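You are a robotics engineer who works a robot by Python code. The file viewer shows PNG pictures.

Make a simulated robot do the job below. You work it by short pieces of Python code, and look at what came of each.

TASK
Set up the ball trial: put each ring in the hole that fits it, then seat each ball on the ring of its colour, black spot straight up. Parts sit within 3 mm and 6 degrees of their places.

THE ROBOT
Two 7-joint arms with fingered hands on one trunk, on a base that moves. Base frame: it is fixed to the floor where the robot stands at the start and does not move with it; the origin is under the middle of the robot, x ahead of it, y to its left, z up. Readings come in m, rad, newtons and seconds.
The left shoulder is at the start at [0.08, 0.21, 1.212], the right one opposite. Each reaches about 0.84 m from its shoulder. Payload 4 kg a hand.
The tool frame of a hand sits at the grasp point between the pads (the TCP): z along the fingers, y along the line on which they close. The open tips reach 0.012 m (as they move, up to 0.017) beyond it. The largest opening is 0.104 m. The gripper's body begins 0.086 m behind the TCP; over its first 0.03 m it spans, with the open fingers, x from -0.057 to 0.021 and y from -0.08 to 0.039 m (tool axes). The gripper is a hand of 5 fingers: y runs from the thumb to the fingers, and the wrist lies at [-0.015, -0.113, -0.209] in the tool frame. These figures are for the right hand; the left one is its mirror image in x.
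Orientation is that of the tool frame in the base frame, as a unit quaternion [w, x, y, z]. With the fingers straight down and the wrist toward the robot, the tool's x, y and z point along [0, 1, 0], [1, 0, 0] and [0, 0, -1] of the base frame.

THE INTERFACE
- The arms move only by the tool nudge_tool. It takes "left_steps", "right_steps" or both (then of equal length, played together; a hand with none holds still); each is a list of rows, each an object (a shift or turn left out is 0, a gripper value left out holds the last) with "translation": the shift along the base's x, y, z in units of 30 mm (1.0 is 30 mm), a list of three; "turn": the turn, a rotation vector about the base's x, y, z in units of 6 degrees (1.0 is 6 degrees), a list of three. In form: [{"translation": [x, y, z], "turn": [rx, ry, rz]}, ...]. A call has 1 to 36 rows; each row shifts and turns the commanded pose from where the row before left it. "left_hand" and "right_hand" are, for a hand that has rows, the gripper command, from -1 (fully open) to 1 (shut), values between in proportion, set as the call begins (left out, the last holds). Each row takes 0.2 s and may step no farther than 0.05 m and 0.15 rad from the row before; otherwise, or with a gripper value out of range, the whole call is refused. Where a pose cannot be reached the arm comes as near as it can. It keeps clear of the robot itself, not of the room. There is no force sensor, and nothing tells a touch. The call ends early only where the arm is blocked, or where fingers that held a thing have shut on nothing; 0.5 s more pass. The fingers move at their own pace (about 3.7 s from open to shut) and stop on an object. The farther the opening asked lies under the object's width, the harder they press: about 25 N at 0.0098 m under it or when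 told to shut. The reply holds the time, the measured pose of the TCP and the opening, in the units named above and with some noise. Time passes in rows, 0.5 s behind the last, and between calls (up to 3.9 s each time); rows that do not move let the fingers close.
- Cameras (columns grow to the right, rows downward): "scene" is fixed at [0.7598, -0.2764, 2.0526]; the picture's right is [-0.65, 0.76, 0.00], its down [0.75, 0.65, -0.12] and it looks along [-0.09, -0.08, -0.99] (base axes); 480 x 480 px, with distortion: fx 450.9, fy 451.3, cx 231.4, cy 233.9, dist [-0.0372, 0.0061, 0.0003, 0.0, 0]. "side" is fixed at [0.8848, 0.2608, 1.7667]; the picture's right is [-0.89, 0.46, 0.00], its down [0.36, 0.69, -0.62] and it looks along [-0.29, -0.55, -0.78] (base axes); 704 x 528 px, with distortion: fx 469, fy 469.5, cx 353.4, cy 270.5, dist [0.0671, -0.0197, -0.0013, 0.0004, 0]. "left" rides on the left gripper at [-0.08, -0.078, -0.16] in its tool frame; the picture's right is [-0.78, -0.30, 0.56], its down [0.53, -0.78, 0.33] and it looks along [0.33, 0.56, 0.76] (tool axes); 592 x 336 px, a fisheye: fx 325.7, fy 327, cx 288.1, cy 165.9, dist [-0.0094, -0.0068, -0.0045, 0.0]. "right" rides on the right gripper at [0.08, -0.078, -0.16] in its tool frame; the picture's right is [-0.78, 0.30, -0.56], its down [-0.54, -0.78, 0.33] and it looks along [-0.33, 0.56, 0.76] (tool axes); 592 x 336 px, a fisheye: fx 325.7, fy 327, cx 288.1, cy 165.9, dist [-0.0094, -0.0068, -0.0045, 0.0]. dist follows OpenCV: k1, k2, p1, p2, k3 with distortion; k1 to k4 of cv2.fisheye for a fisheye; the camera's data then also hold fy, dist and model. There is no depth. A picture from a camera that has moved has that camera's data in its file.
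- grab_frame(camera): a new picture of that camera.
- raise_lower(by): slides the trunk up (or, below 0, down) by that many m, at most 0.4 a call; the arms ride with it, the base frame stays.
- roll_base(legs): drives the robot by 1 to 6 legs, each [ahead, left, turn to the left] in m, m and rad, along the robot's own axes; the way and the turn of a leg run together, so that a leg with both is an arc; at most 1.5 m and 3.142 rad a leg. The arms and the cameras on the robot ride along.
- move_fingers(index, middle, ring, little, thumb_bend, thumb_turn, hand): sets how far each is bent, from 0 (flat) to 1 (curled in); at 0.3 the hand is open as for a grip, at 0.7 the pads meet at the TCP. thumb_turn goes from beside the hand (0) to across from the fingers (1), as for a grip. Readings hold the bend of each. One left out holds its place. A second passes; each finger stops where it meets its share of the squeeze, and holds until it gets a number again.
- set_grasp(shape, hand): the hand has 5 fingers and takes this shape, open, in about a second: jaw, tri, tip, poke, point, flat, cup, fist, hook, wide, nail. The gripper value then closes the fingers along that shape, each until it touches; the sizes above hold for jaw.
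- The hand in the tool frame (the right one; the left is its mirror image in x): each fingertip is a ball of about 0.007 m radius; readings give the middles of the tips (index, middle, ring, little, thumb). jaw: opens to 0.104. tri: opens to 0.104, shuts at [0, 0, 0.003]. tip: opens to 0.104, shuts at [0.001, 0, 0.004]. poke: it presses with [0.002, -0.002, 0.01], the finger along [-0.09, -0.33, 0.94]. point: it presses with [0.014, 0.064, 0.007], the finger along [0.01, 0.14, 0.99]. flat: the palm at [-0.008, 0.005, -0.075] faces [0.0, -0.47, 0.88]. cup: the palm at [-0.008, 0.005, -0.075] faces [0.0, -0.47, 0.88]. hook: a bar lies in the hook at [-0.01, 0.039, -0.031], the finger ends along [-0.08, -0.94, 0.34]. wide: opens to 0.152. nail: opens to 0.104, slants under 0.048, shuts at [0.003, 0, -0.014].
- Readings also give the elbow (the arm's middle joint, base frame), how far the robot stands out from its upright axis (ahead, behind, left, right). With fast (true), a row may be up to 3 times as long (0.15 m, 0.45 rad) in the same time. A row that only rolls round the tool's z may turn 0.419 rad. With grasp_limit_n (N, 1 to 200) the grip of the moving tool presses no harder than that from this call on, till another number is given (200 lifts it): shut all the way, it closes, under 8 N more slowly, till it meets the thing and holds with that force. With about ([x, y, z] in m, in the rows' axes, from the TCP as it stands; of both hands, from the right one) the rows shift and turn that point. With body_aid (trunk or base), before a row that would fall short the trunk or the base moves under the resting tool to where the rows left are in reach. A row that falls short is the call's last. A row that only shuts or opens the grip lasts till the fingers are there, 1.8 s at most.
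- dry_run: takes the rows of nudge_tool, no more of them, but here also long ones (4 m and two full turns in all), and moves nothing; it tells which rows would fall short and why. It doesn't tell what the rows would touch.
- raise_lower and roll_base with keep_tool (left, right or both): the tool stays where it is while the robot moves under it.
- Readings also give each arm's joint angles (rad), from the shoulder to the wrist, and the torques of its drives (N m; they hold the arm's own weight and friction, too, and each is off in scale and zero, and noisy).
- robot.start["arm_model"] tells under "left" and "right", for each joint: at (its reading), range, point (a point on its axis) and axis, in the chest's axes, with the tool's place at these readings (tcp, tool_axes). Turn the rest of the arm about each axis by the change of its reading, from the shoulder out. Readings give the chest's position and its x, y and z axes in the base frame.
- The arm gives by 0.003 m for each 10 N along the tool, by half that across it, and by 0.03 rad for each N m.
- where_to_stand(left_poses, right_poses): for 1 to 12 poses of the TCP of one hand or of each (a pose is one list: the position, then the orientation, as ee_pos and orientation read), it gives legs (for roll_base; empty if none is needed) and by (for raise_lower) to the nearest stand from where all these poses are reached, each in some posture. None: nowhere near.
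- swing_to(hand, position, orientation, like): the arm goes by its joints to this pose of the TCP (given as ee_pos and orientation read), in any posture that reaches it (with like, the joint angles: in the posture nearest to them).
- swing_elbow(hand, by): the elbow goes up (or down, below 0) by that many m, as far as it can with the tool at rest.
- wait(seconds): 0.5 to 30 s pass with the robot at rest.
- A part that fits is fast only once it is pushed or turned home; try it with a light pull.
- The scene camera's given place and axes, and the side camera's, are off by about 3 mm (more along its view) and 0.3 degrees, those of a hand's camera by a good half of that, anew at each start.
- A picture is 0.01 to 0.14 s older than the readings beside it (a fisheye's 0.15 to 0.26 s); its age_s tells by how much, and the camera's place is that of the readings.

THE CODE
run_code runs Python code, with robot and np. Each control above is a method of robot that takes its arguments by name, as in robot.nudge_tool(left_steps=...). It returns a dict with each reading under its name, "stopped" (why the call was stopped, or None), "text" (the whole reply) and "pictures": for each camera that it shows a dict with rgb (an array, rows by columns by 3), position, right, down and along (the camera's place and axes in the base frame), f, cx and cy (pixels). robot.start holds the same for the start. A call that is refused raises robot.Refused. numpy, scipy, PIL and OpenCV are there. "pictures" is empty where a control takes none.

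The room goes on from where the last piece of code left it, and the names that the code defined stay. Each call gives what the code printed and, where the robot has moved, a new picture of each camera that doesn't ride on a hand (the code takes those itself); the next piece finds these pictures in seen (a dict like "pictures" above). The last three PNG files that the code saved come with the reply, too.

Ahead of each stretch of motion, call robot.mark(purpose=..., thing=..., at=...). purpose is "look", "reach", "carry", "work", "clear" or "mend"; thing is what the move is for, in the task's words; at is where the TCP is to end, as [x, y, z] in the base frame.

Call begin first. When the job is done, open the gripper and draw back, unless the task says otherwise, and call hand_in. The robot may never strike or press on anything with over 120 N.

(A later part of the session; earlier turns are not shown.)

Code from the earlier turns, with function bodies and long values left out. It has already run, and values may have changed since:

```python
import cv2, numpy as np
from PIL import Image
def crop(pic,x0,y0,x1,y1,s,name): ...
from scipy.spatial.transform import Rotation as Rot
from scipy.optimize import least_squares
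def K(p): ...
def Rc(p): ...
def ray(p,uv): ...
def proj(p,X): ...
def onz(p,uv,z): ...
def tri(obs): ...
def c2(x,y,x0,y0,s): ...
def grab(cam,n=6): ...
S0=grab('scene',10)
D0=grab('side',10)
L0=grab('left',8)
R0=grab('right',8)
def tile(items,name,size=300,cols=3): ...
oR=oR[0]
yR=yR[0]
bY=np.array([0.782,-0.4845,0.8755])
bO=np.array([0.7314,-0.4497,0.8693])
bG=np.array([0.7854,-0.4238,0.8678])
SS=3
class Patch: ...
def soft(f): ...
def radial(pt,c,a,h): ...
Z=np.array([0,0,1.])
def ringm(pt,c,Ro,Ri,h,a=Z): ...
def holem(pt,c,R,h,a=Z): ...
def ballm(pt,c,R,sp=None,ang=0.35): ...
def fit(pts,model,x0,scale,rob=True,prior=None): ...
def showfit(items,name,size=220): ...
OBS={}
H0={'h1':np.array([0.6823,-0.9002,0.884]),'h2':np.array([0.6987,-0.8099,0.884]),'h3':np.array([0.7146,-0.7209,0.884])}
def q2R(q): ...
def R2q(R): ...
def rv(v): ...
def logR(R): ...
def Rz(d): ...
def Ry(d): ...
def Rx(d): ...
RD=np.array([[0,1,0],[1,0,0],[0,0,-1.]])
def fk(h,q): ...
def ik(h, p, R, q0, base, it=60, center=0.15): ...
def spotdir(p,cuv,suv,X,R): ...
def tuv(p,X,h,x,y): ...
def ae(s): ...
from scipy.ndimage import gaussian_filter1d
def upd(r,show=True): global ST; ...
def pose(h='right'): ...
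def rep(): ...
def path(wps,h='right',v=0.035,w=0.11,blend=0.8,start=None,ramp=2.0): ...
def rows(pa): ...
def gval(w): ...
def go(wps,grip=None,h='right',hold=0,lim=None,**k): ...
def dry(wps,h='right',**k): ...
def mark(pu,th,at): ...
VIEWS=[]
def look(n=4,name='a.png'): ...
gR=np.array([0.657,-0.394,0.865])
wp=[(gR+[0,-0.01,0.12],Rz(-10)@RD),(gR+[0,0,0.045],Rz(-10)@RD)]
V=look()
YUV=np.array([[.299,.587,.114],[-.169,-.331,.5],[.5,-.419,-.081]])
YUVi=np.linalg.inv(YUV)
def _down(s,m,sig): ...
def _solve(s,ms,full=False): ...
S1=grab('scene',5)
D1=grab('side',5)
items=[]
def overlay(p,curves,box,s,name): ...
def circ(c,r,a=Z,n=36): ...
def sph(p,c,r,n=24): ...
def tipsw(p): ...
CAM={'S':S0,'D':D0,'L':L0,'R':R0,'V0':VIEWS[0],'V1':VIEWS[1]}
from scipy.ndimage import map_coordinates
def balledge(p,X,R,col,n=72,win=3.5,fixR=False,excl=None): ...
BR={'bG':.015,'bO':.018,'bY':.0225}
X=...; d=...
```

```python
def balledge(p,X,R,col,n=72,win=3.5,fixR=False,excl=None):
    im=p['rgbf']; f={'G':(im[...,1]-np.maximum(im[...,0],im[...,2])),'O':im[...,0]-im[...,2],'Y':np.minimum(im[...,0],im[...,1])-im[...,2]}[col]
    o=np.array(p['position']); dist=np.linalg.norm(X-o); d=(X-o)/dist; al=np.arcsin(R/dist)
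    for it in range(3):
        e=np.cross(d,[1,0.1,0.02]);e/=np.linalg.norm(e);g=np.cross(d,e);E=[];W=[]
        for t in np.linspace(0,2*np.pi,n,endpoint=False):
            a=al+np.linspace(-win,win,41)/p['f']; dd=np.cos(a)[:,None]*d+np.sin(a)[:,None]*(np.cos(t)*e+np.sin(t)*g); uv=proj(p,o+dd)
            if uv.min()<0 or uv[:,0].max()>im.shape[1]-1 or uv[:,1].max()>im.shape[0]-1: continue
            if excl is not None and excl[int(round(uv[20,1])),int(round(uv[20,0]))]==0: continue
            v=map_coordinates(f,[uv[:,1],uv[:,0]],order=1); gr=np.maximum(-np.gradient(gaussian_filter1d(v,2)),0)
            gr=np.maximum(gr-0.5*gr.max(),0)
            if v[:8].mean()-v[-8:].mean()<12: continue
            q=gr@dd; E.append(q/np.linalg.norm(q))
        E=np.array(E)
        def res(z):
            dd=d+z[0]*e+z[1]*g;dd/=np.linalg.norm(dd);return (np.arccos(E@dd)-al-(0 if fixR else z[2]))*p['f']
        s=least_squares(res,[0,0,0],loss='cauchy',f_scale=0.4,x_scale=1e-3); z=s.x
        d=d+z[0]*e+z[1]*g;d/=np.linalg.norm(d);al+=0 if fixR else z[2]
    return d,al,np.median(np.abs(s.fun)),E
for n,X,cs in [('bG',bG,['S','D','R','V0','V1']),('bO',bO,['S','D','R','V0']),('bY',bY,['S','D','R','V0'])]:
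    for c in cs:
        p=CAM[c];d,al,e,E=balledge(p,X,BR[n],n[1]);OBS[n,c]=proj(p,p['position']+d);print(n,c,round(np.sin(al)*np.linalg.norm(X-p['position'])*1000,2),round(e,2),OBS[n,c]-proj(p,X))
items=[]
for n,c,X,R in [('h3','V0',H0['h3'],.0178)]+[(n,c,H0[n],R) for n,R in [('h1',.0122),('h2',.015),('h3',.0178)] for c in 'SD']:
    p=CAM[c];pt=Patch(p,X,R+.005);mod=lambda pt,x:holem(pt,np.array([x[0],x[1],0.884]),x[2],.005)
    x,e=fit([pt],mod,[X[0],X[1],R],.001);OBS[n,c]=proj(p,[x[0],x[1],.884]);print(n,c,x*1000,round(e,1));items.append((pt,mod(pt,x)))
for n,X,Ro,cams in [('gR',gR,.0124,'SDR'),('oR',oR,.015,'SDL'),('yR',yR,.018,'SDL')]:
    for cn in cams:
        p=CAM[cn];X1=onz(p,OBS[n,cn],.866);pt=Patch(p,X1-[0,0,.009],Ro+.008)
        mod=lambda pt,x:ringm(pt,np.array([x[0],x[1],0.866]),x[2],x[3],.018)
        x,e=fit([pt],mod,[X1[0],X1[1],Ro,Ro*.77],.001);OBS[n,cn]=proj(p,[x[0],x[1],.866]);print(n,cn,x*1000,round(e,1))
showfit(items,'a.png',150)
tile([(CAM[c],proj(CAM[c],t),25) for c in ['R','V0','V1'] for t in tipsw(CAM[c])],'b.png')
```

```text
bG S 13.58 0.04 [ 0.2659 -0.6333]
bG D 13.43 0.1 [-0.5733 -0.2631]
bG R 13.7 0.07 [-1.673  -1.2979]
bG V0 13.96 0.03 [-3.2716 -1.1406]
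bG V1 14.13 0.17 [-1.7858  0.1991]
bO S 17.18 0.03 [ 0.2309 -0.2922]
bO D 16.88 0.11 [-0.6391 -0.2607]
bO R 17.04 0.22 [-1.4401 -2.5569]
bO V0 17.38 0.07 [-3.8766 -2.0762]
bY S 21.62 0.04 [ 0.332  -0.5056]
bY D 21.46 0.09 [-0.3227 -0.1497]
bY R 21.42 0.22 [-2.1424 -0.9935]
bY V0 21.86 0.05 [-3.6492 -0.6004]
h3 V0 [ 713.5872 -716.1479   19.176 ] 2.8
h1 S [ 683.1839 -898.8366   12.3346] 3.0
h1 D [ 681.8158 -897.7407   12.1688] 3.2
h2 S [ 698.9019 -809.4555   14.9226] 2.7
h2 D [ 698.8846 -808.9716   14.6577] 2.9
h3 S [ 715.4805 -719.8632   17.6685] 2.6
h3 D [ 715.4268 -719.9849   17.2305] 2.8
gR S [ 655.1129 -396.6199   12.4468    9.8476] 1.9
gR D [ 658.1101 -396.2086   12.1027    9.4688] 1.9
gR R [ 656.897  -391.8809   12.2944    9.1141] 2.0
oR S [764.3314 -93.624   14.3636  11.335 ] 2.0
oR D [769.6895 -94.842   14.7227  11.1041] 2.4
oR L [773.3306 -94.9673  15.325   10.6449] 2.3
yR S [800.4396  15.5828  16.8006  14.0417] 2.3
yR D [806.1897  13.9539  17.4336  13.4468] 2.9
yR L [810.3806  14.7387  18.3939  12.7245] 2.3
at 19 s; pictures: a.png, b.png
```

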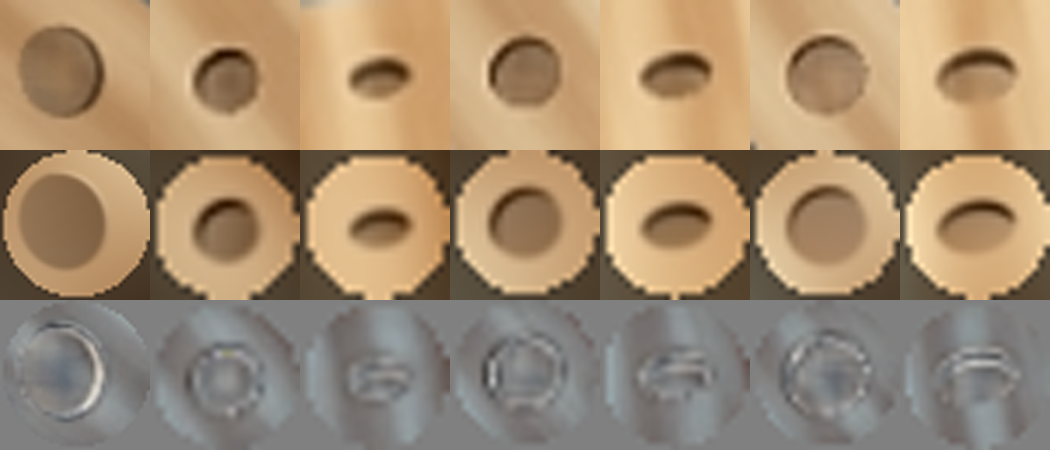

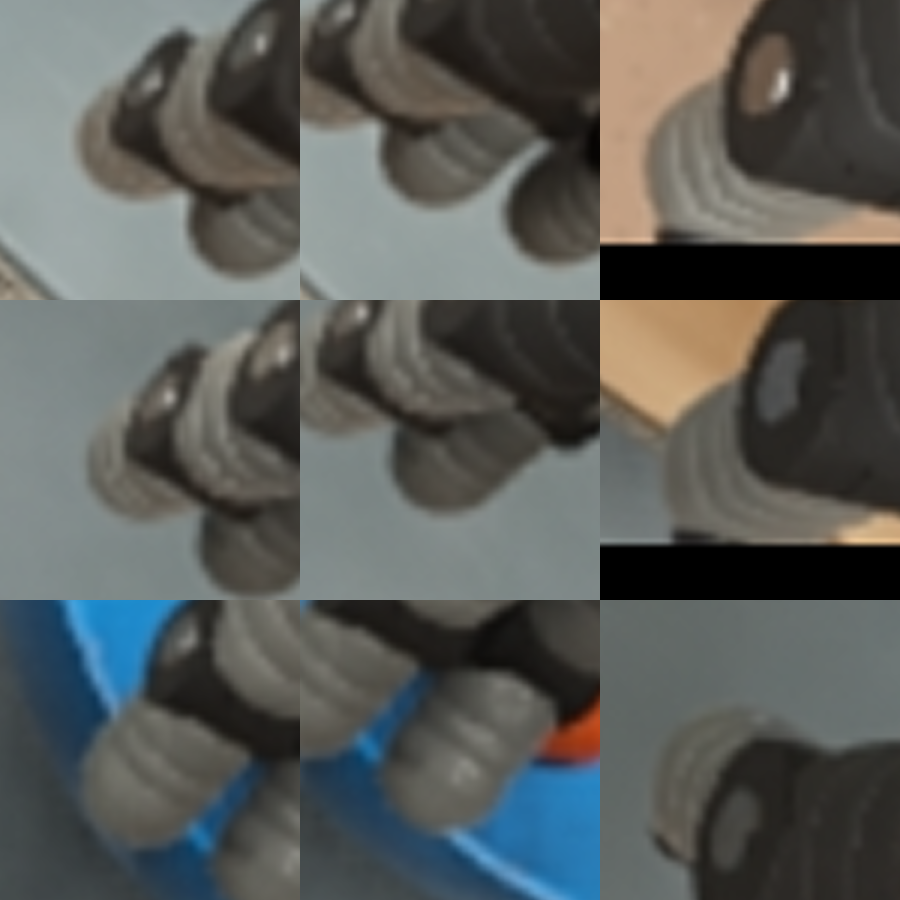

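```python
TIPOBS=[]
for c,pts in [('R',[(133,145),(136,153),None]),('V0',[(143,166),(146,160),(133,172)]),('V1',[(143,190),(141,174),(120,172)])]:
    p=CAM[c]
    for t,tt,q in zip(tipsw(p),np.array(p['st']['right_fingertips'])[[0,1,4]],pts):
        if q: TIPOBS.append((tt,tuv(p,t,25,*q)))
p=CAM['V0'];X=np.array([.7136,-.7161,.884]);pt=Patch(p,X,.024);mod=lambda pt,x:holem(pt,np.array([x[0],x[1],0.884]),x[2],x[3])
x,e=fit([pt],mod,[X[0],X[1],.018,.005],.001);OBS['h3','V0']=proj(p,[x[0],x[1],.884]);print(x*1000,e)
def mount():
    ks=[k for k in CAM if 'tcp' in CAM[k]]
    return np.mean([CAM[k]['tcp'][1].T@(CAM[k]['position']-CAM[k]['tcp'][0]) for k in ks]+[np.array([.08,-.078,-.16])]*6,0),Rot.from_matrix([CAM[k]['tcp'][1].T@Rc(CAM[k]) for k in ks]).mean().as_matrix()
def setcam(p,o,R):
    q=dict(p);q['position']=o;q['right'],q['down'],q['along']=R.T;return q
def adj(p,d): R=Rc(p);return setcam(p,p['position']+R@d[:3],R@rv(d[3:]))
def tcpc(p):
    R=Rc(p)@MR.T;return p['position']-R@Mp,R
PTS={'gR':np.array([.657,-.394,.865]),'gR2':np.array([.692,-.334,.865]),'oR':oR,'yR':yR,'bG':bG,'bO':bO,'bY':bY,**H0}
def BA(vs=(0.0004,0.0008),verbose=True):
    global Mp,MR,DC,DV
    Mp,MR=mount()
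    names=sorted({n for n,c in OBS});vs_=[c for c in CAM if 'tcp' in CAM[c] and any(cc==c for n,cc in OBS)]
    sc={'S':[.003,.003,.005]+[.005]*3,'D':[.003,.003,.005]+[.005]*3,'L':[.002]*3+[.003]*3,'M':[.0018,.0018,.003]+[.003]*3}
    for c in vs_: sc[c]=[vs[0]]*3+[vs[1]]*3
    keys=list(sc);nk=len(keys)
    by={c:[n for n,cc in OBS if cc==c] for c in ['S','D','L']+vs_}
    def un(z): return {k:z[6*i:6*i+6]*sc[k] for i,k in enumerate(keys)},{n:PTS[n]+z[6*nk+3*i:6*nk+3*i+3]*.001 for i,n in enumerate(names)}
    def f(z,v=False):
        d,X=un(z);r=[z[:6*nk]]
        for c,ns in by.items():
            p=adj(CAM[c],d[c]+(d['M'] if c in vs_ else 0));e=proj(p,[X[n] for n in ns]).reshape(-1,2)-[OBS[n,c] for n in ns];r.append(e.ravel()/0.25)
            if v: print(c,dict(zip(ns,np.round(e,2).tolist())))
        p=adj(setcam(R0,Mp,MR),d['M']);e=proj(p,[t for t,u in TIPOBS])-[u for t,u in TIPOBS];r.append(e.ravel()/2.0)
        if v: print('tips',np.round(e,1).tolist())
        r.append([(X['gR'][2]-X['gR2'][2])/.0001,(X['gR'][2]-X['oR'][2])/.001,(X['gR'][2]-X['yR'][2])/.001,(X['h1'][2]-X['h2'][2])/.0001,(X['h3'][2]-X['h2'][2])/.0001])
        r.append([(X[a][2]-X[b][2]-dz)/s for a,b,dz,s in ZC])
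        r.append(z[6*nk:]/30)
        return np.concatenate(r)
    s=least_squares(f,np.zeros(6*nk+3*len(names)),loss='soft_l1',f_scale=2,max_nfev=15);d,X=un(s.x)
    sd=np.sqrt(np.diag(np.linalg.inv(s.jac.T@s.jac)))
    if verbose: f(s.x,True)
    DC=d
    for k in (keys if verbose else keys[3:4]+keys[-2:]): print(k,np.round(d[k]*1000,2))
    for i,n in enumerate(names): PTS[n]=X[n];print(n,np.round(X[n]*1000,2),np.round(sd[6*nk+3*i:6*nk+3*i+3],2))
    print('cost',s.cost)
ZC=[('bY','bG',.0079,.0004),('bO','bG',.0034,.0004)]
BA()
def cal(p,c='M'): return adj(p,DC[c])
```

```text
[ 712.7308 -714.8308   18.0976    9.6489] 2.4820636644130514
S {'gR': [-0.03, 0.07], 'oR': [-0.07, 0.05], 'yR': [-0.02, -0.02], 'h1': [0.07, -0.03], 'h2': [-0.05, 0.03], 'h3': [0.02, -0.12], 'bG': [0.03, 0.19], 'bO': [0.03, 0.08], 'bY': [0.07, 0.03], 'gR2': [-0.03, -0.3]}
D {'gR': [-0.07, 0.02], 'oR': [0.05, 0.0], 'yR': [-0.04, 0.01], 'h1': [-0.08, -0.01], 'h2': [0.06, -0.01], 'h3': [-0.0, 0.07], 'bG': [-0.04, 0.08], 'bO': [-0.07, -0.02], 'bY': [0.06, -0.04], 'gR2': [0.13, -0.11]}
L {'oR': [0.01, 0.01], 'yR': [0.0, 0.05]}
R {'gR': [-0.06, 0.09], 'bG': [-0.03, -0.03], 'bO': [-0.05, 0.11], 'bY': [0.29, -0.08]}
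V0 {'bG': [0.04, 0.14], 'bO': [0.01, -0.01], 'bY': [-0.09, -0.02], 'h3': [0.01, -0.04]}
V1 {'gR2': [-0.01, -0.12], 'bG': [0.01, 0.03]}
tips [[-0.3, 0.8], [-0.6, -0.5], [-0.3, -0.3], [-0.8, 0.7], [0.9, -0.6], [-1.2, -2.3], [-0.8, 0.3], [2.4, 1.5]]
S [ 0.26  0.66  2.71 -1.36  1.09  5.91]
D [ 0.95 -0.33  0.16  0.5   1.61 -3.37]
L [ 0.7   2.95  0.02 -2.93  0.75  0.84]
M [ 0.55 -1.61  0.73 -1.97  3.26 -1.55]
R [ 0.13  0.16 -0.01 -0.26  0.36  0.05]
V0 [-0.07  0.13  0.02 -0.17 -0.09 -0.24]
V1 [-0.01 -0.4  -0.01  0.29 -0.    0.13]
bG [ 784.04 -421.68  870.47] [1.05 1.04 1.54]
bO [ 730.7  -446.51  873.99] [1.03 1.04 1.55]
bY [ 780.04 -481.92  878.04] [1.07 1.07 1.57]
gR [ 656.1  -393.61  868.63] [1.05 1.   1.61]
gR2 [ 691.8  -333.22  868.62] [0.97 0.9  1.61]
h1 [ 680.68 -893.5   886.18] [1.47 2.05 2.27]
h2 [ 697.18 -804.83  886.19] [1.35 1.85 2.27]
h3 [ 713.79 -715.95  886.19] [1.13 1.41 2.27]
oR [766.63 -92.78 868.77] [1.31 1.11 1.8 ]
yR [803.02  15.72 868.91] [1.47 1.16 1.77]
cost 11.087179714504952
at 19 s; pictures: none, as the robot has not moved
```

```python
for n,R in [('h1',.0125),('h2',.015),('h3',.018)]:
    X=PTS[n];pts=[Patch(cal(S0,'S'),X,R+.005),Patch(cal(D0,'D'),X,R+.005)]
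    mod=lambda pt,x:holem(pt,x[:3],x[3],x[4]);x,e=fit(pts,mod,[*X,R,.009],.001);print(n,x*1000,e)
X=PTS['gR2']
mark('reach','green ring',X)
r=go([(X+[0,0,0.036],Rz(-10)@RD),(X+[0,0,0.017],Rz(-10)@RD)],grip=gval(0.040),v=0.025,blend=0.4)
V=look();CAM['V2']=V
def fitring(p,X,Ro,Ri=None,h=.018,mask=None,free=True,name='b.png'):
    pt=Patch(p,X-[0,0,.009],Ro+.008,mask);Ri=Ri or Ro*.77
    if free: mod=lambda pt,x:ringm(pt,np.array([x[0],x[1],X[2]]),x[2],x[3],x[4]);x0=[X[0],X[1],Ro,Ri,h]
    else: mod=lambda pt,x:ringm(pt,np.array([x[0],x[1],X[2]]),Ro,Ri,h);x0=X[:2]
    x,e=fit([pt],mod,x0,.001);print('ring',x*1000,round(e,2))
    if name: showfit([(pt,mod(pt,x))],name,300)
    return np.array([x[0],x[1],X[2]])
Y=fitring(cal(V),X,.0123);print(tcpc(V)[0])
```

```text
h1 [ 680.7266 -893.8377  885.8875   12.2951    5.7203] 3.140368037538419
h2 [ 697.0727 -805.173   885.944    14.8407    6.5225] 2.789485433164244
h3 [ 713.7612 -715.844   886.6698   17.6116    7.9168] 2.745342086568361
6 rows
t 20.2 stop None p [ 0.692  -0.3357  0.8846] ypr [-10.3    0.07  -0.09] w 0.0385
  q [ 1.257  0.405 -2.014  1.96  -0.182 -1.426  1.028] tq [ 0.09  2.07  1.71  5.26 -0.8   0.34  0.12] elb [ 0.3957 -0.5586  1.0189] chest [ 0.2934 -0.2193  1.2914]
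  bend [0.55, 0.55, 0.95, 0.96, 0.55, 1.0] tips [[8.2, 26.4, 3.8], [-10.1, 27.1, 4.2], [-24.9, -6.7, -54.8], [-36.0, -7.4, -61.9], [-0.1, -28.1, 2.5]]
view 2 cam in tool [ 0.0806 -0.0777 -0.1614]
ring [ 693.4793 -333.3091   12.172     9.36     17.6944] 2.05
[ 0.6925 -0.3348  0.8858]
at 20 s; pictures: scene, side, a.png, b.png
```

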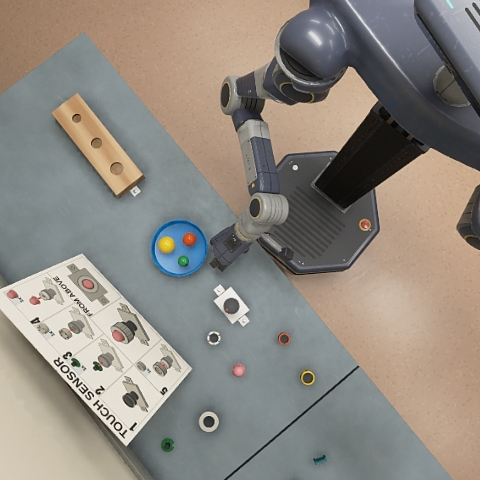

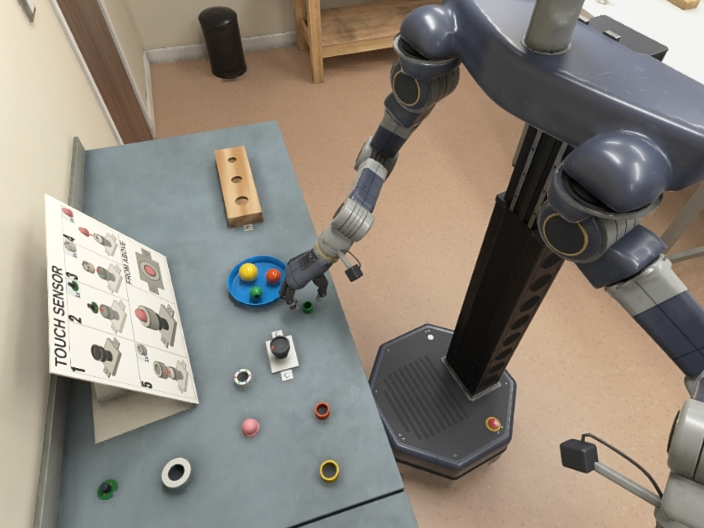

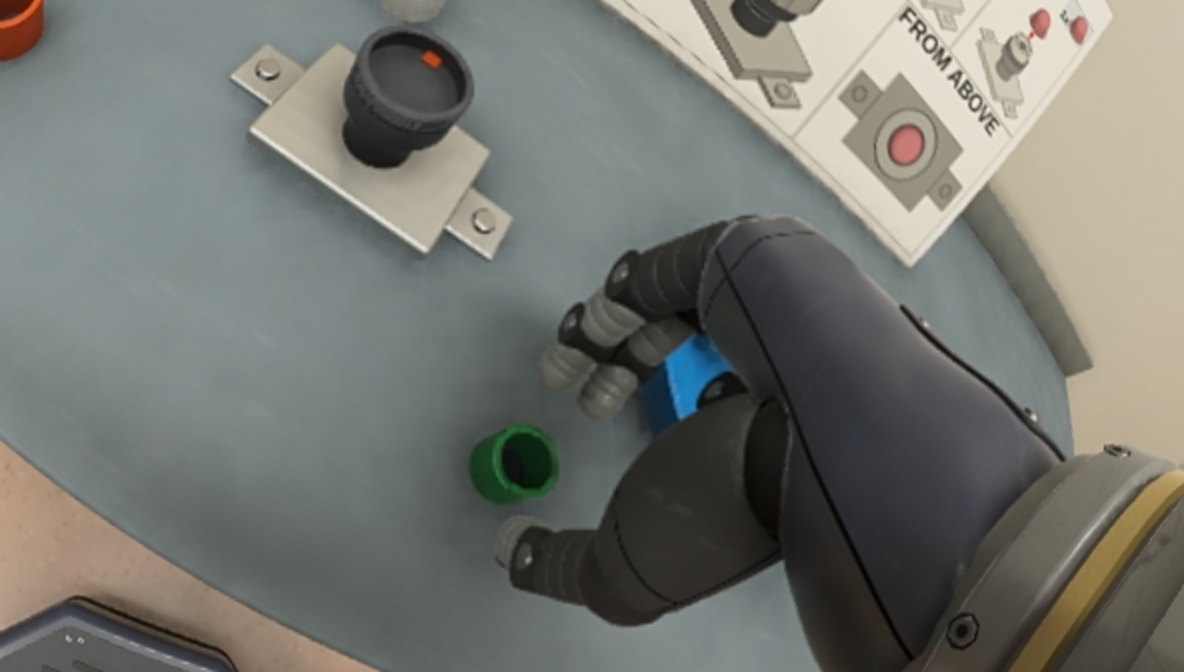

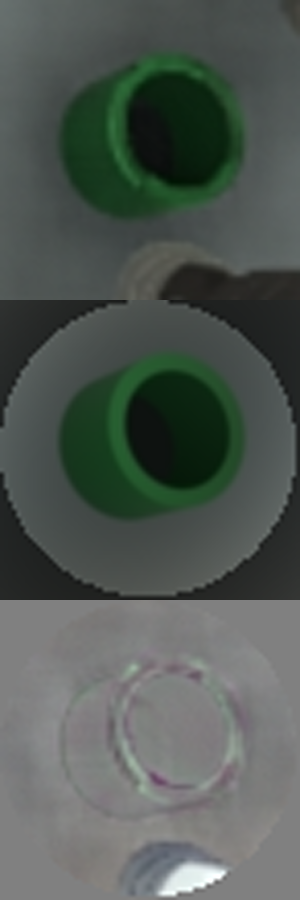

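```python
OBS['gR2','V2']=proj(cal(V),Y)
def blob(p,uv,h):
    u,v=int(round(uv[0])),int(round(uv[1]));im=p['rgbf'][v-h:v+h+1,u-h:u+h+1];f=im[...,0]-im[...,1];f=np.clip((f-0.35*f.max())/(0.4*f.max()),0,1)
    yy,xx=np.mgrid[-h:h+1,-h:h+1];return np.array([u+(f*xx).sum()/f.sum(),v+(f*yy).sum()/f.sum()])
for c,uv,h in [('S',(88,284),9),('D',(149,270),10),('R',(367,30),11),('V0',(211,62),14),('V1',(414,43),15),('V2',(452,72),15)]: OBS['pink',c]=blob(CAM[c],uv,h)
for c,uv,h in [('S',(226,309),3),('D',(272,347),4),('L',(489,29),4),('V2',(215,29),9)]: OBS['red',c]=blob(CAM[c],uv,h)
for n in ['pink','red']: PTS[n]=tri([(CAM[c],OBS[n,c]) for m,c in OBS if m==n])[0]
BA()
print();BA(vs=(.001,.002))
for k in ['R','V0','V1','V2']:
    p=CAM[k];st=p['st'];x,R,_,_=fk('right',st['right_joint angles']);C=np.array(st['chest axes']).T
    print(k,p['tcp'][0],tcpc(p)[0],C@x+st['chest position'],np.degrees(logR(tcpc(p)[1]@p['tcp'][1].T)))
```

```text
S {'gR': [-0.05, 0.07], 'oR': [-0.13, 0.06], 'yR': [-0.01, 0.04], 'h1': [0.06, -0.03], 'h2': [-0.06, 0.03], 'h3': [0.0, -0.14], 'bG': [0.01, 0.19], 'bO': [0.01, 0.05], 'bY': [0.05, 0.01], 'gR2': [-0.03, -0.2], 'pink': [0.09, 0.02], 'red': [0.05, -0.1]}
D {'gR': [-0.06, 0.02], 'oR': [0.02, -0.06], 'yR': [-0.01, 0.01], 'h1': [-0.07, -0.0], 'h2': [0.07, 0.0], 'h3': [0.02, 0.05], 'bG': [-0.02, 0.06], 'bO': [-0.04, -0.07], 'bY': [0.09, -0.08], 'gR2': [0.12, -0.01], 'pink': [-0.04, 0.01], 'red': [-0.05, 0.05]}
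L {'oR': [-0.03, 0.08], 'yR': [0.04, 0.03], 'red': [0.01, -0.07]}
R {'gR': [-0.07, 0.09], 'bG': [-0.08, -0.04], 'bO': [-0.1, 0.08], 'bY': [0.2, -0.09], 'pink': [0.12, 0.04]}
V0 {'bG': [0.06, 0.08], 'bO': [0.03, -0.02], 'bY': [-0.05, -0.04], 'h3': [0.0, -0.06], 'pink': [-0.02, 0.1]}
V1 {'gR2': [0.1, -0.34], 'bG': [0.03, 0.07], 'pink': [-0.16, 0.19]}
V2 {'gR2': [-0.07, 0.21], 'pink': [0.15, -0.31], 'red': [-0.02, 0.01]}
tips [[-0.4, 0.8], [-0.7, -0.5], [-0.4, -0.4], [-0.9, 0.6], [1.1, -0.6], [-1.2, -2.3], [-0.8, 0.3], [2.5, 1.5]]
S [-0.04  0.84  3.18 -1.58  0.45  7.25]
D [ 0.38 -0.4   0.23 -0.03  1.18 -1.27]
L [ 0.53  2.25 -0.3  -2.22  1.13  0.  ]
M [ 0.17 -1.48  0.83 -1.97  5.63 -0.83]
R [ 0.    0.15 -0.04 -0.25  0.17  0.07]
V0 [-0.01  0.07  0.13 -0.19  0.07 -0.1 ]
V1 [ 0.21 -0.97  0.34  0.11 -0.09  0.39]
V2 [-0.17  0.38 -0.48  0.17  0.22 -0.36]
bG [ 785.01 -422.42  870.2 ] [0.91 0.93 1.35]
bO [ 731.57 -447.22  873.7 ] [0.91 0.94 1.36]
bY [ 780.88 -482.7   877.81] [0.94 0.97 1.37]
gR [ 657.07 -394.23  868.  ] [0.91 0.92 1.34]
gR2 [ 693.02 -333.67  867.99] [0.81 0.83 1.34]
h1 [ 681.   -894.11  885.93] [1.28 1.84 1.98]
h2 [ 697.63 -805.45  885.93] [1.18 1.66 1.98]
h3 [ 714.3  -716.64  885.93] [1.02 1.25 1.98]
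oR [768.08 -93.57 868.2 ] [1.04 0.9  1.51]
pink [ 983.79 -562.69  910.31] [1.1  1.12 1.46]
red [ 805.83 -254.8   890.93] [0.97 0.83 1.38]
yR [804.58  15.08 868.29] [1.15 0.98 1.52]
cost 17.339721408118443

S {'gR': [-0.02, 0.04], 'oR': [-0.12, 0.07], 'yR': [-0.01, 0.05], 'h1': [0.06, -0.03], 'h2': [-0.06, 0.04], 'h3': [0.02, -0.13], 'bG': [-0.0, 0.21], 'bO': [-0.01, 0.04], 'bY': [0.04, 0.0], 'gR2': [-0.05, -0.22], 'pink': [0.1, 0.03], 'red': [0.06, -0.09]}
D {'gR': [-0.03, 0.0], 'oR': [0.02, -0.06], 'yR': [-0.02, 0.01], 'h1': [-0.07, -0.0], 'h2': [0.07, -0.0], 'h3': [0.02, 0.06], 'bG': [-0.03, 0.09], 'bO': [-0.05, -0.05], 'bY': [0.08, -0.07], 'gR2': [0.11, -0.04], 'pink': [-0.04, 0.02], 'red': [-0.05, 0.05]}
L {'oR': [-0.02, 0.08], 'yR': [0.04, 0.04], 'red': [-0.0, -0.08]}
R {'gR': [-0.04, 0.05], 'bG': [-0.09, -0.03], 'bO': [-0.08, 0.08], 'bY': [0.2, -0.09], 'pink': [0.06, 0.03]}
V0 {'bG': [0.05, 0.06], 'bO': [0.01, -0.02], 'bY': [-0.06, -0.03], 'h3': [0.02, -0.05], 'pink': [0.0, 0.07]}
V1 {'gR2': [0.01, -0.13], 'bG': [0.04, 0.09], 'pink': [-0.05, 0.05]}
V2 {'gR2': [-0.01, 0.04], 'pink': [0.07, -0.1], 'red': [-0.02, 0.01]}
tips [[-0.4, 0.8], [-0.7, -0.5], [-0.4, -0.4], [-0.8, 0.6], [1.0, -0.4], [-1.2, -2.3], [-0.8, 0.3], [2.4, 1.6]]
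S [-0.15  0.8   3.21 -1.75  0.47  6.69]
D [ 0.28 -0.43  0.17  0.01  1.1  -1.89]
L [ 0.43  2.18 -0.3  -2.29  1.07 -0.31]
M [ 0.49 -1.14  1.03 -0.37  4.06 -0.44]
R [ 0.11  0.38 -0.23 -0.46  0.84  0.24]
V0 [ 0.05  0.04  0.54 -0.38  0.43 -0.24]
V1 [ 0.34 -1.33  0.59 -0.18 -0.19  1.09]
V2 [-0.18  0.37 -0.9   0.81  0.87 -0.91]
bG [ 785.26 -422.3   870.3 ] [1.2  1.1  1.66]
bO [ 731.81 -447.17  873.78] [1.15 1.11 1.67]
bY [ 781.13 -482.61  877.89] [1.22 1.16 1.68]
gR [ 657.2  -394.17  868.23] [1.1  1.06 1.64]
gR2 [ 693.19 -333.68  868.22] [1.04 0.97 1.64]
h1 [ 681.5  -893.86  886.17] [1.54 2.35 2.33]
h2 [ 698.07 -805.22  886.17] [1.44 2.09 2.33]
h3 [ 714.69 -716.37  886.17] [1.29 1.68 2.33]
oR [768.12 -93.49 868.44] [1.29 1.06 1.76]
pink [ 984.07 -562.42  910.4 ] [1.6  1.4  1.83]
red [ 805.95 -254.65  891.18] [1.24 0.98 1.65]
yR [804.56  15.15 868.54] [1.42 1.21 1.77]
cost 11.498996054007954
R [ 0.4026 -0.4421  1.0586] [ 0.403  -0.4409  1.0588] [ 0.401  -0.4388  1.0604] [-0.1897  0.0478  0.0498]
V0 [ 0.6936 -0.6595  1.1397] [ 0.6933 -0.6602  1.1395] [ 0.6911 -0.658   1.1394] [-0.0608 -0.0901 -0.0138]
V1 [ 0.656  -0.3932  0.91  ] [ 0.6544 -0.3937  0.9096] [ 0.6537 -0.3932  0.9119] [ 0.1289 -0.0298 -0.0042]
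V2 [ 0.692  -0.3357  0.8846] [ 0.6924 -0.335   0.8857] [ 0.6898 -0.3336  0.8867] [ 0.1254  0.0278 -0.0306]
at 20 s; pictures: none, as the robot has not moved
```

```python
def gorel(wps,V,**k):
    return go(wps,start=tcpc(V),**k)
Y=onz(cal(V),OBS['gR2','V2'],0.8678);R=Rz(-10)@RD
tgt=Y-R@np.array([-.0004,.0006,-.0007]);print(tgt)
mark('reach','green ring',tgt)
r=gorel([(tgt,R)],V,v=0.012,ramp=1)
def grip(g,lim=None,n=1):
    a=dict(right_steps=[dict(translation=[0,0,0])]*n,right_hand=g)
    if lim: a['grasp_limit_n']=lim
    return upd(robot.nudge_tool(**a))
r=grip(1,10)
V=look()
crop(V,220,150,340,310,5,'b.png')
```

```text
[ 0.6932 -0.3333  0.8671]
3 rows
t 21.0 stop None p [ 0.6932 -0.3333  0.8668] ypr [-9.82  0.16 -0.01] w 0.0385
  q [ 1.271  0.421 -2.058  1.908 -0.188 -1.367  1.066] tq [ 0.4   2.86  2.13  5.14 -0.59  0.4   0.05] elb [ 0.3941 -0.5597  1.0232] chest [ 0.2934 -0.2191  1.2914]
  bend [0.55, 0.55, 0.95, 0.96, 0.55, 1.0] tips [[8.2, 26.4, 3.8], [-10.1, 27.1, 4.2], [-24.9, -6.7, -54.8], [-36.0, -7.4, -61.9], [-0.1, -28.1, 2.5]]
t 22.9 stop None p [ 0.6932 -0.3335  0.867 ] ypr [-9.82  0.16 -0.01] w 0.0186
  q [ 1.272  0.421 -2.058  1.909 -0.188 -1.367  1.066] tq [ 0.25  2.35  2.36  5.23 -0.73  0.3   0.07] elb [ 0.3941 -0.5597  1.0232] chest [ 0.2934 -0.2191  1.2914]
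  bend [0.64, 0.64, 0.99, 0.99, 0.62, 1.0] tips [[9.2, 14.4, 4.6], [-9.0, 15.1, 3.6], [-24.8, -7.3, -60.3], [-35.3, -8.0, -65.7], [0.7, -18.1, 2.7]]
view 3 cam in tool [ 0.081  -0.0777 -0.1593]
at 23 s; pictures: scene, side, a.png, b.png
```

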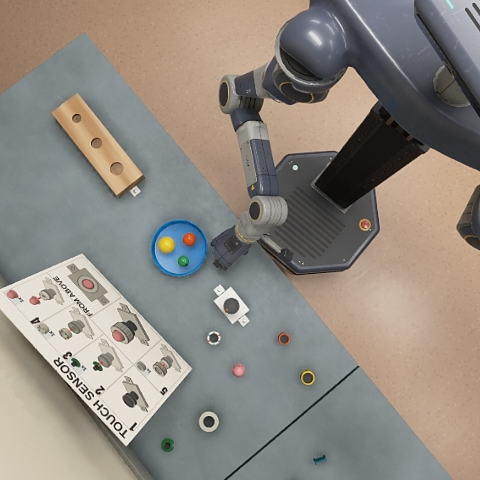

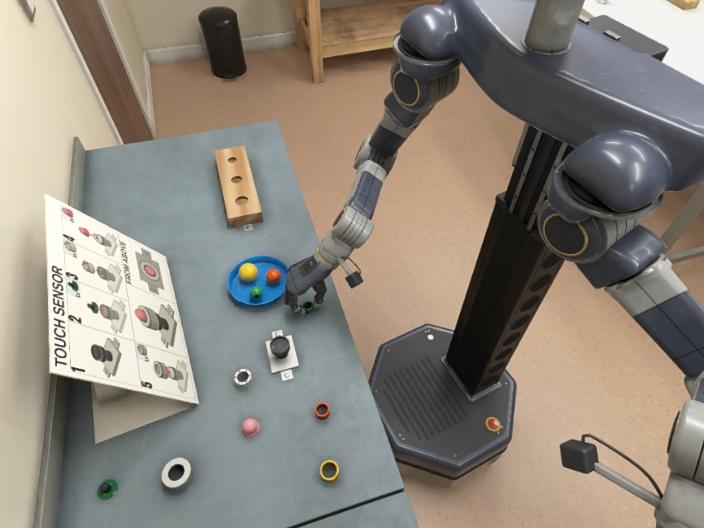

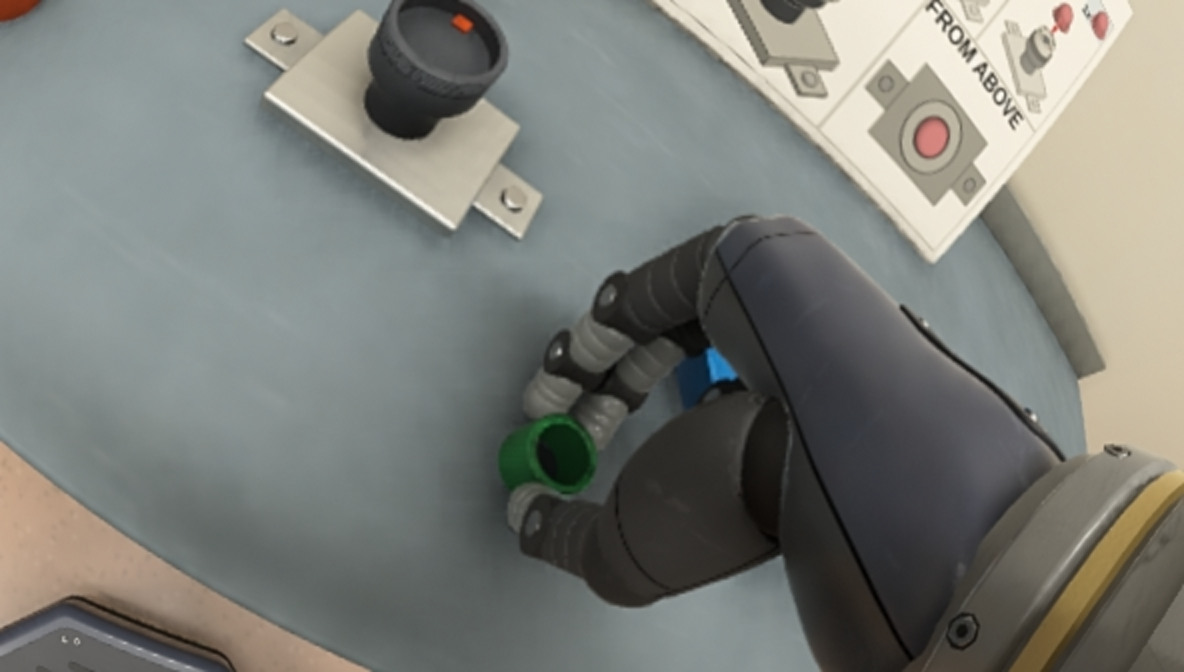

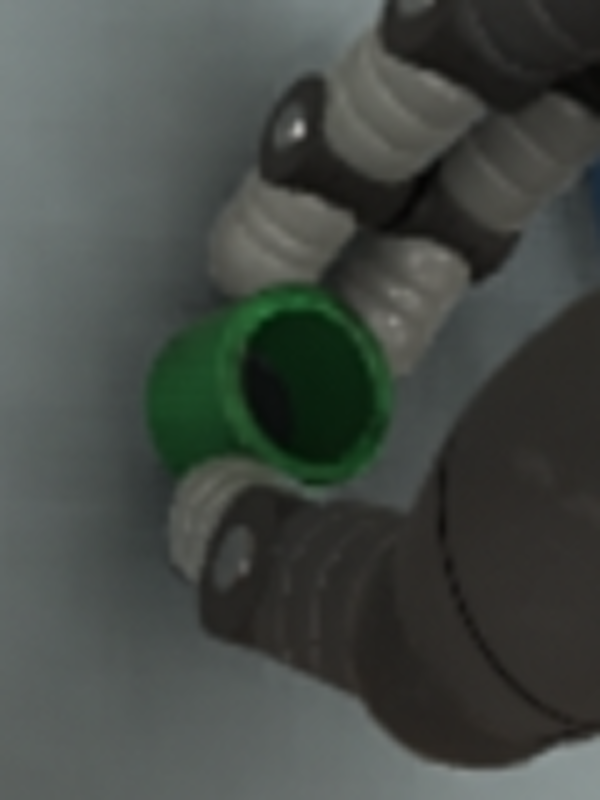

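```python
def handmask(p,polys):
    m=np.ones(p['rgb'].shape[:2],np.uint8)
    for q in polys: cv2.fillPoly(m,[np.round(np.array(q)).astype(np.int32)],0)
    return m
def toolcam(p): return adj(setcam(p,Mp,MR),DC['M'])
def unit(v): v=np.array(v,float); return v/np.linalg.norm(v)
def colmask(p,col):
    im=p['rgbf'];s=im.sum(-1)+20
    return {'G':(im[...,1]-np.maximum(im[...,0],im[...,2]))/s>0.06,'O':(im[...,0]-im[...,1])/s>0.2,'Y':(im[...,1]-im[...,2])/s>0.2}[col]
def fingermask(p,col):
    m=np.ones(p['rgb'].shape[:2],np.uint8);t=np.array(p['st']['right_fingertips']);c=toolcam(p)
    for i in [0,1]:
        a=proj(c,t[i]);b=proj(c,t[i]+[0,.015,-.03]);cv2.line(m,tuple(map(int,a)),tuple(map(int,b)),0,28)
    m[colmask(p,col)]=1
    a=proj(c,t[4]);b=proj(c,t[4]+[0,-.018,-.03]);cv2.line(m,tuple(map(int,a)),tuple(map(int,b)),0,32)
    cv2.fillPoly(m,[np.array([(292,255),(305,232),(325,212),(350,198),(390,190),(390,335),(292,335)],np.int32)],0)
    return m
def ringinhand(p,col,Ro,Ri,ztop,h=.018,name='b.png',freez=False,mask=None):
    c=toolcam(p);m=fingermask(p,col)
    if mask is not None: m=m*mask
    pt=Patch(c,np.array([0,0,ztop+.009]),Ro+.009,m)
    mod=lambda pt,x:ringm(pt,np.array([x[0],x[1],ztop]),x[4],x[5],h,unit([x[2],x[3],-1]))
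    x,e=fit([pt],mod,[0,0,0,0,Ro,Ri],[.001,.001,.05,.05,.001,.001])
    print('in hand top',np.round(x[:2]*1000,2),'tilt',np.round(np.degrees(x[2:4]),1),'R',np.round(x[4:]*1000,2),round(e,2))
    if name: showfit([(pt,mod(pt,x))],name,300)
    return np.array([x[0],x[1],ztop]),unit([x[2],x[3],-1]),x[4]
ringinhand(V,'G',.0123,.0094,-.0008,name='c.png')
p0,R_=pose();X=PTS['h1'];R=Rz(-45)@RD
wp=[(p0+[0,0,.045],R_),(p0+[-.01,-.07,.10],Rz(-14)@RD),(X+[0,.04,.085],Rz(-43)@RD),(X+[0,0,.052],R)]
dry(wp)
mark('carry','green ring',X+[0,0,.011])
r=go(wp,v=0.04)
V=look()
ringinhand(V,'G',.0123,.0094,-.0008)
```

```text
in hand top [-0.77  0.8 ] tilt [-0.2  2.8] R [12.18  9.5 ] 1.6
every row is in reach
right fingertips at the last pose, as now bent (base frame): [[0.698, -0.898, 0.934], [0.686, -0.91, 0.934], [0.659, -0.906, 0.999], [0.65, -0.913, 1.004], [0.67, -0.88, 0.935]]
18 rows
t 27.5 stop None p [ 0.6802 -0.893   0.9364] ypr [-45.23  -0.06  -0.15] w 0.0193
  q [ 1.695  1.091 -1.428  1.204  0.864 -0.906  0.351] tq [ 0.51 13.45  5.05  2.81 -0.31  0.72  0.14] elb [ 0.3198 -0.6904  1.1486] chest [ 0.293  -0.221   1.2918]
  bend [0.64, 0.65, 1.0, 1.0, 0.62, 1.0] tips [[9.5, 14.9, 3.2], [-9.3, 14.2, 3.1], [-24.2, -5.2, -65.9], [-36.9, -5.5, -71.1], [1.6, -16.9, 1.6]]
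view 4 cam in tool [ 0.0792 -0.0774 -0.1594]
in hand top [-0.79  1.25] tilt [1.4 0.7] R [12.21  9.41] 3.08
at 28 s; pictures: scene, side, c.png, a.png, b.png
```

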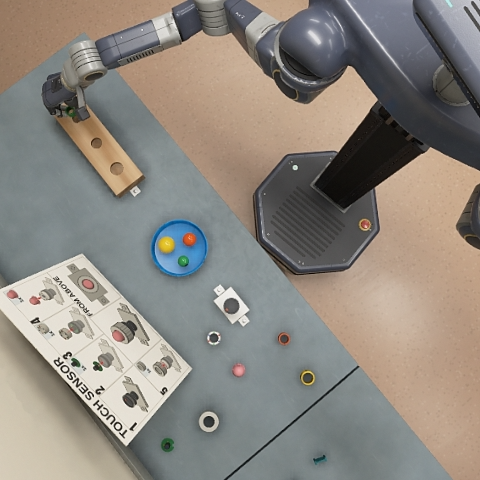

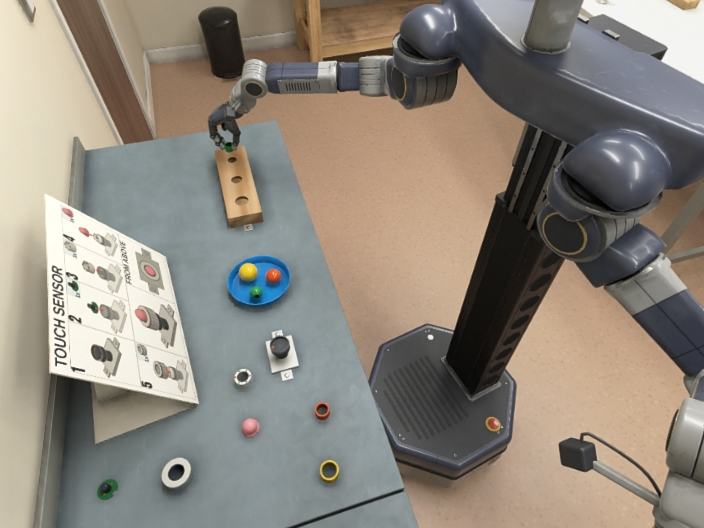

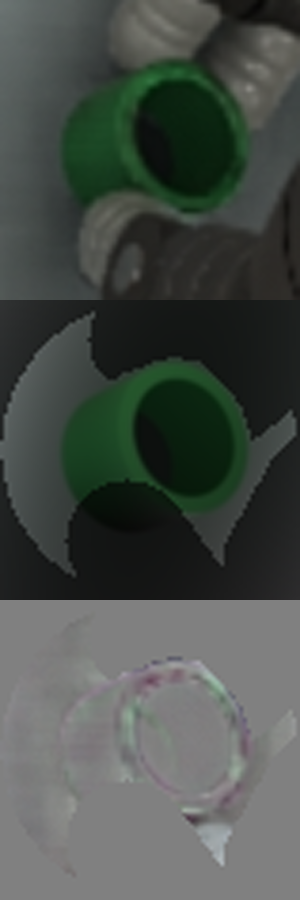

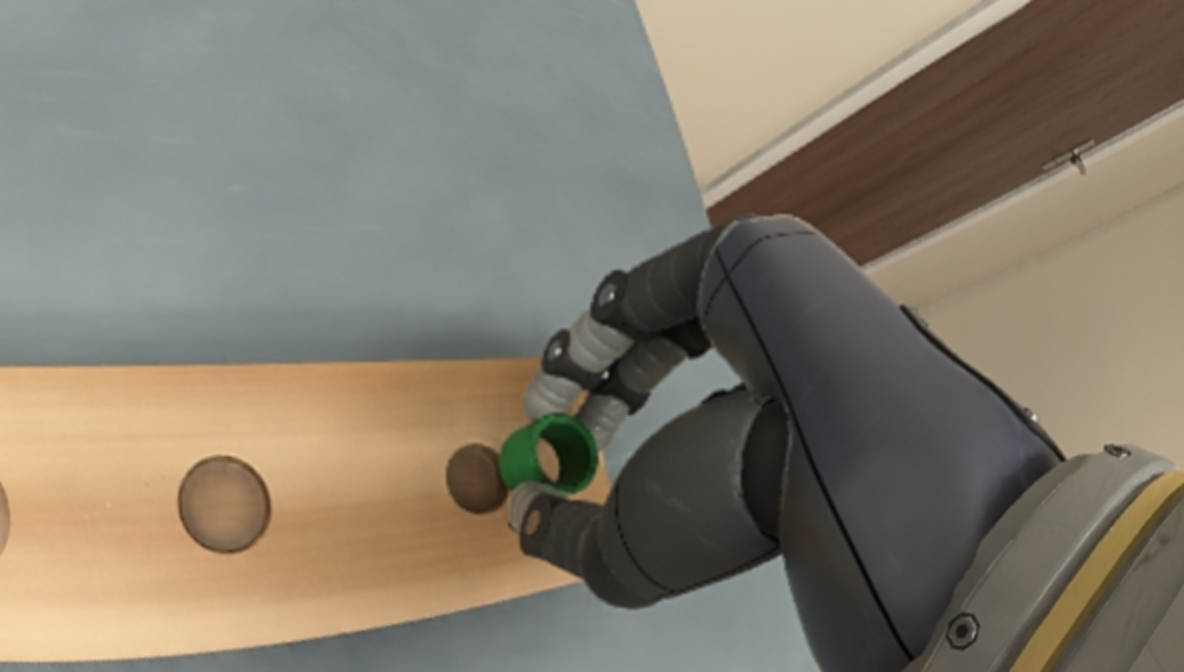

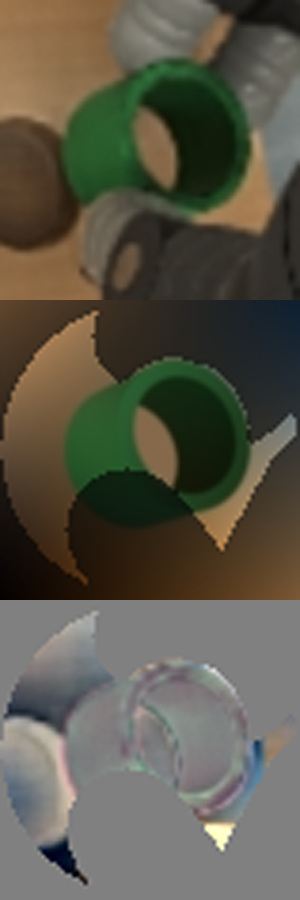

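```python
CAM['V4']=V
def circedge(p,X,R,f=None,mask=None,a=Z,win=0.002,n=90,fixR=False,sign=1,thr=8):
    # edge where f rises outward (sign=1)
    if f is None: f=p['rgbf']@YUV[0]
    X=np.array(X,float);e=unit(np.cross(a,[1,0.1,0.02]));g=np.cross(a,e)
    for it in range(3):
        E=[]
        for t in np.linspace(0,2*np.pi,n,endpoint=False):
            rr=R+np.linspace(-win,win,41);Q=X+rr[:,None]*(np.cos(t)*e+np.sin(t)*g);uv=proj(p,Q)
            if uv.min()<0 or uv[:,0].max()>f.shape[1]-1 or uv[:,1].max()>f.shape[0]-1: continue
            if mask is not None and mask[np.round(uv[5:-5,1]).astype(int),np.round(uv[5:-5,0]).astype(int)].min()==0: continue
            v=sign*map_coordinates(f,[uv[:,1],uv[:,0]],order=1);gr=np.maximum(np.gradient(gaussian_filter1d(v,2)),0)
            if gr.sum()<thr: continue
            gr=np.maximum(gr-0.5*gr.max(),0);E.append(gr@Q/gr.sum())
        E=np.array(E)
        s=least_squares(lambda z:(np.linalg.norm(E-X-z[0]*e-z[1]*g,axis=1)-R-(0 if fixR else z[2]))*1000,[0,0,0],loss='cauchy',f_scale=0.2,x_scale=1e-3)
        X=X+s.x[0]*e+s.x[1]*g;R+=0 if fixR else s.x[2]
    return X,R,np.median(np.abs(s.fun)),E
def notring(p,col): return fingermask(p,col)*(1-cv2.dilate(colmask(p,col).astype(np.uint8),np.ones((3,3),np.uint8)))
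c=cal(V);cv=[]
for n,uv,R in [('h1',(238,239),.0125),('h2',(112,252),.015)]:
    X,R,e,E=circedge(c,onz(c,uv,.886),R,mask=notring(V,'G'));print(n,X*1000,R*1000,e,len(E));OBS[n,'V4']=proj(c,X);cv+=[E,circ(X-[0,0,.006],R)]
overlay(c,cv,(70,200,310,290),5,'a.png')
crop(V,80,220,150,285,10,'b.png');crop(V,210,195,310,275,10,'c.png')
BA(vs=(.0008,.0015))
```

```text
h1 [ 681.752  -891.8407  886.    ] 12.827626016060503 0.07081734653488578 64
h2 [ 698.1158 -802.9319  886.    ] 15.25223779461017 0.06774657907733343 90
S {'gR': [-0.02, 0.02], 'oR': [-0.12, 0.07], 'yR': [-0.01, 0.06], 'h1': [0.05, 0.02], 'h2': [0.02, 0.06], 'h3': [-0.0, -0.18], 'bG': [0.0, 0.2], 'bO': [-0.0, 0.03], 'bY': [0.03, -0.01], 'gR2': [-0.07, -0.23], 'pink': [0.07, 0.05], 'red': [0.04, -0.1]}
D {'gR': [-0.04, 0.02], 'oR': [0.02, -0.06], 'yR': [-0.02, 0.01], 'h1': [-0.11, 0.02], 'h2': [0.11, 0.02], 'h3': [0.02, -0.01], 'bG': [-0.02, 0.09], 'bO': [-0.04, -0.05], 'bY': [0.09, -0.07], 'gR2': [0.09, -0.03], 'pink': [-0.03, 0.02], 'red': [-0.05, 0.03]}
L {'oR': [-0.02, 0.08], 'yR': [0.05, 0.03], 'red': [-0.01, -0.07]}
R {'gR': [-0.04, 0.05], 'bG': [-0.09, -0.03], 'bO': [-0.08, 0.06], 'bY': [0.2, -0.1], 'pink': [0.05, 0.05]}
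V0 {'bG': [0.06, 0.08], 'bO': [0.01, -0.02], 'bY': [-0.06, -0.03], 'h3': [-0.02, -0.09], 'pink': [-0.02, 0.09]}
V1 {'gR2': [0.01, -0.16], 'bG': [0.03, 0.07], 'pink': [-0.05, 0.08]}
V2 {'gR2': [-0.02, 0.07], 'pink': [0.1, -0.16], 'red': [-0.03, 0.01]}
V4 {'h1': [0.02, 0.02], 'h2': [0.02, -0.02]}
tips [[-0.4, 0.9], [-0.6, -0.3], [-0.4, -0.2], [-0.8, 0.8], [0.9, -0.1], [-1.2, -2.1], [-0.8, 0.5], [2.4, 1.9]]
S [-0.45  0.45  4.97 -2.2   0.92  6.53]
D [ 0.22 -0.52  1.25 -0.04  1.2  -2.01]
L [ 0.58  2.1  -0.21 -2.28  1.18 -0.34]
M [ 0.49 -1.1   1.14  0.11  4.19 -0.47]
R [ 0.08  0.22 -0.13 -0.28  0.45  0.17]
V0 [-0.34 -0.03  0.47 -0.16 -0.24 -0.15]
V1 [ 0.2  -1.38  0.45 -0.02 -0.18  0.87]
V2 [-0.18  0.34 -1.    0.74  0.69 -0.81]
V4 [ 0.47 -0.04  0.2   0.01  0.4   0.  ]
bG [ 785.01 -421.85  870.75] [0.94 0.91 1.38]
bO [ 731.65 -446.71  874.22] [0.9  0.89 1.39]
bY [ 780.9  -482.07  878.34] [0.93 0.93 1.4 ]
gR [ 657.16 -393.82  868.59] [0.92 0.87 1.38]
gR2 [ 693.11 -333.46  868.58] [0.88 0.84 1.38]
h1 [ 681.69 -892.05  887.02] [0.88 1.45 1.79]
h2 [ 698.   -803.54  887.02] [0.85 1.15 1.79]
h3 [ 714.57 -715.3   887.02] [0.89 1.11 1.79]
oR [767.89 -93.61 868.79] [1.18 1.01 1.54]
pink [ 983.53 -561.69  910.82] [1.12 1.12 1.57]
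red [ 805.67 -254.57  891.52] [1.07 0.9  1.41]
yR [804.27  14.89 868.9 ] [1.32 1.13 1.57]
cost 13.553870643839922
at 28 s; pictures: a.png, b.png, c.png
```

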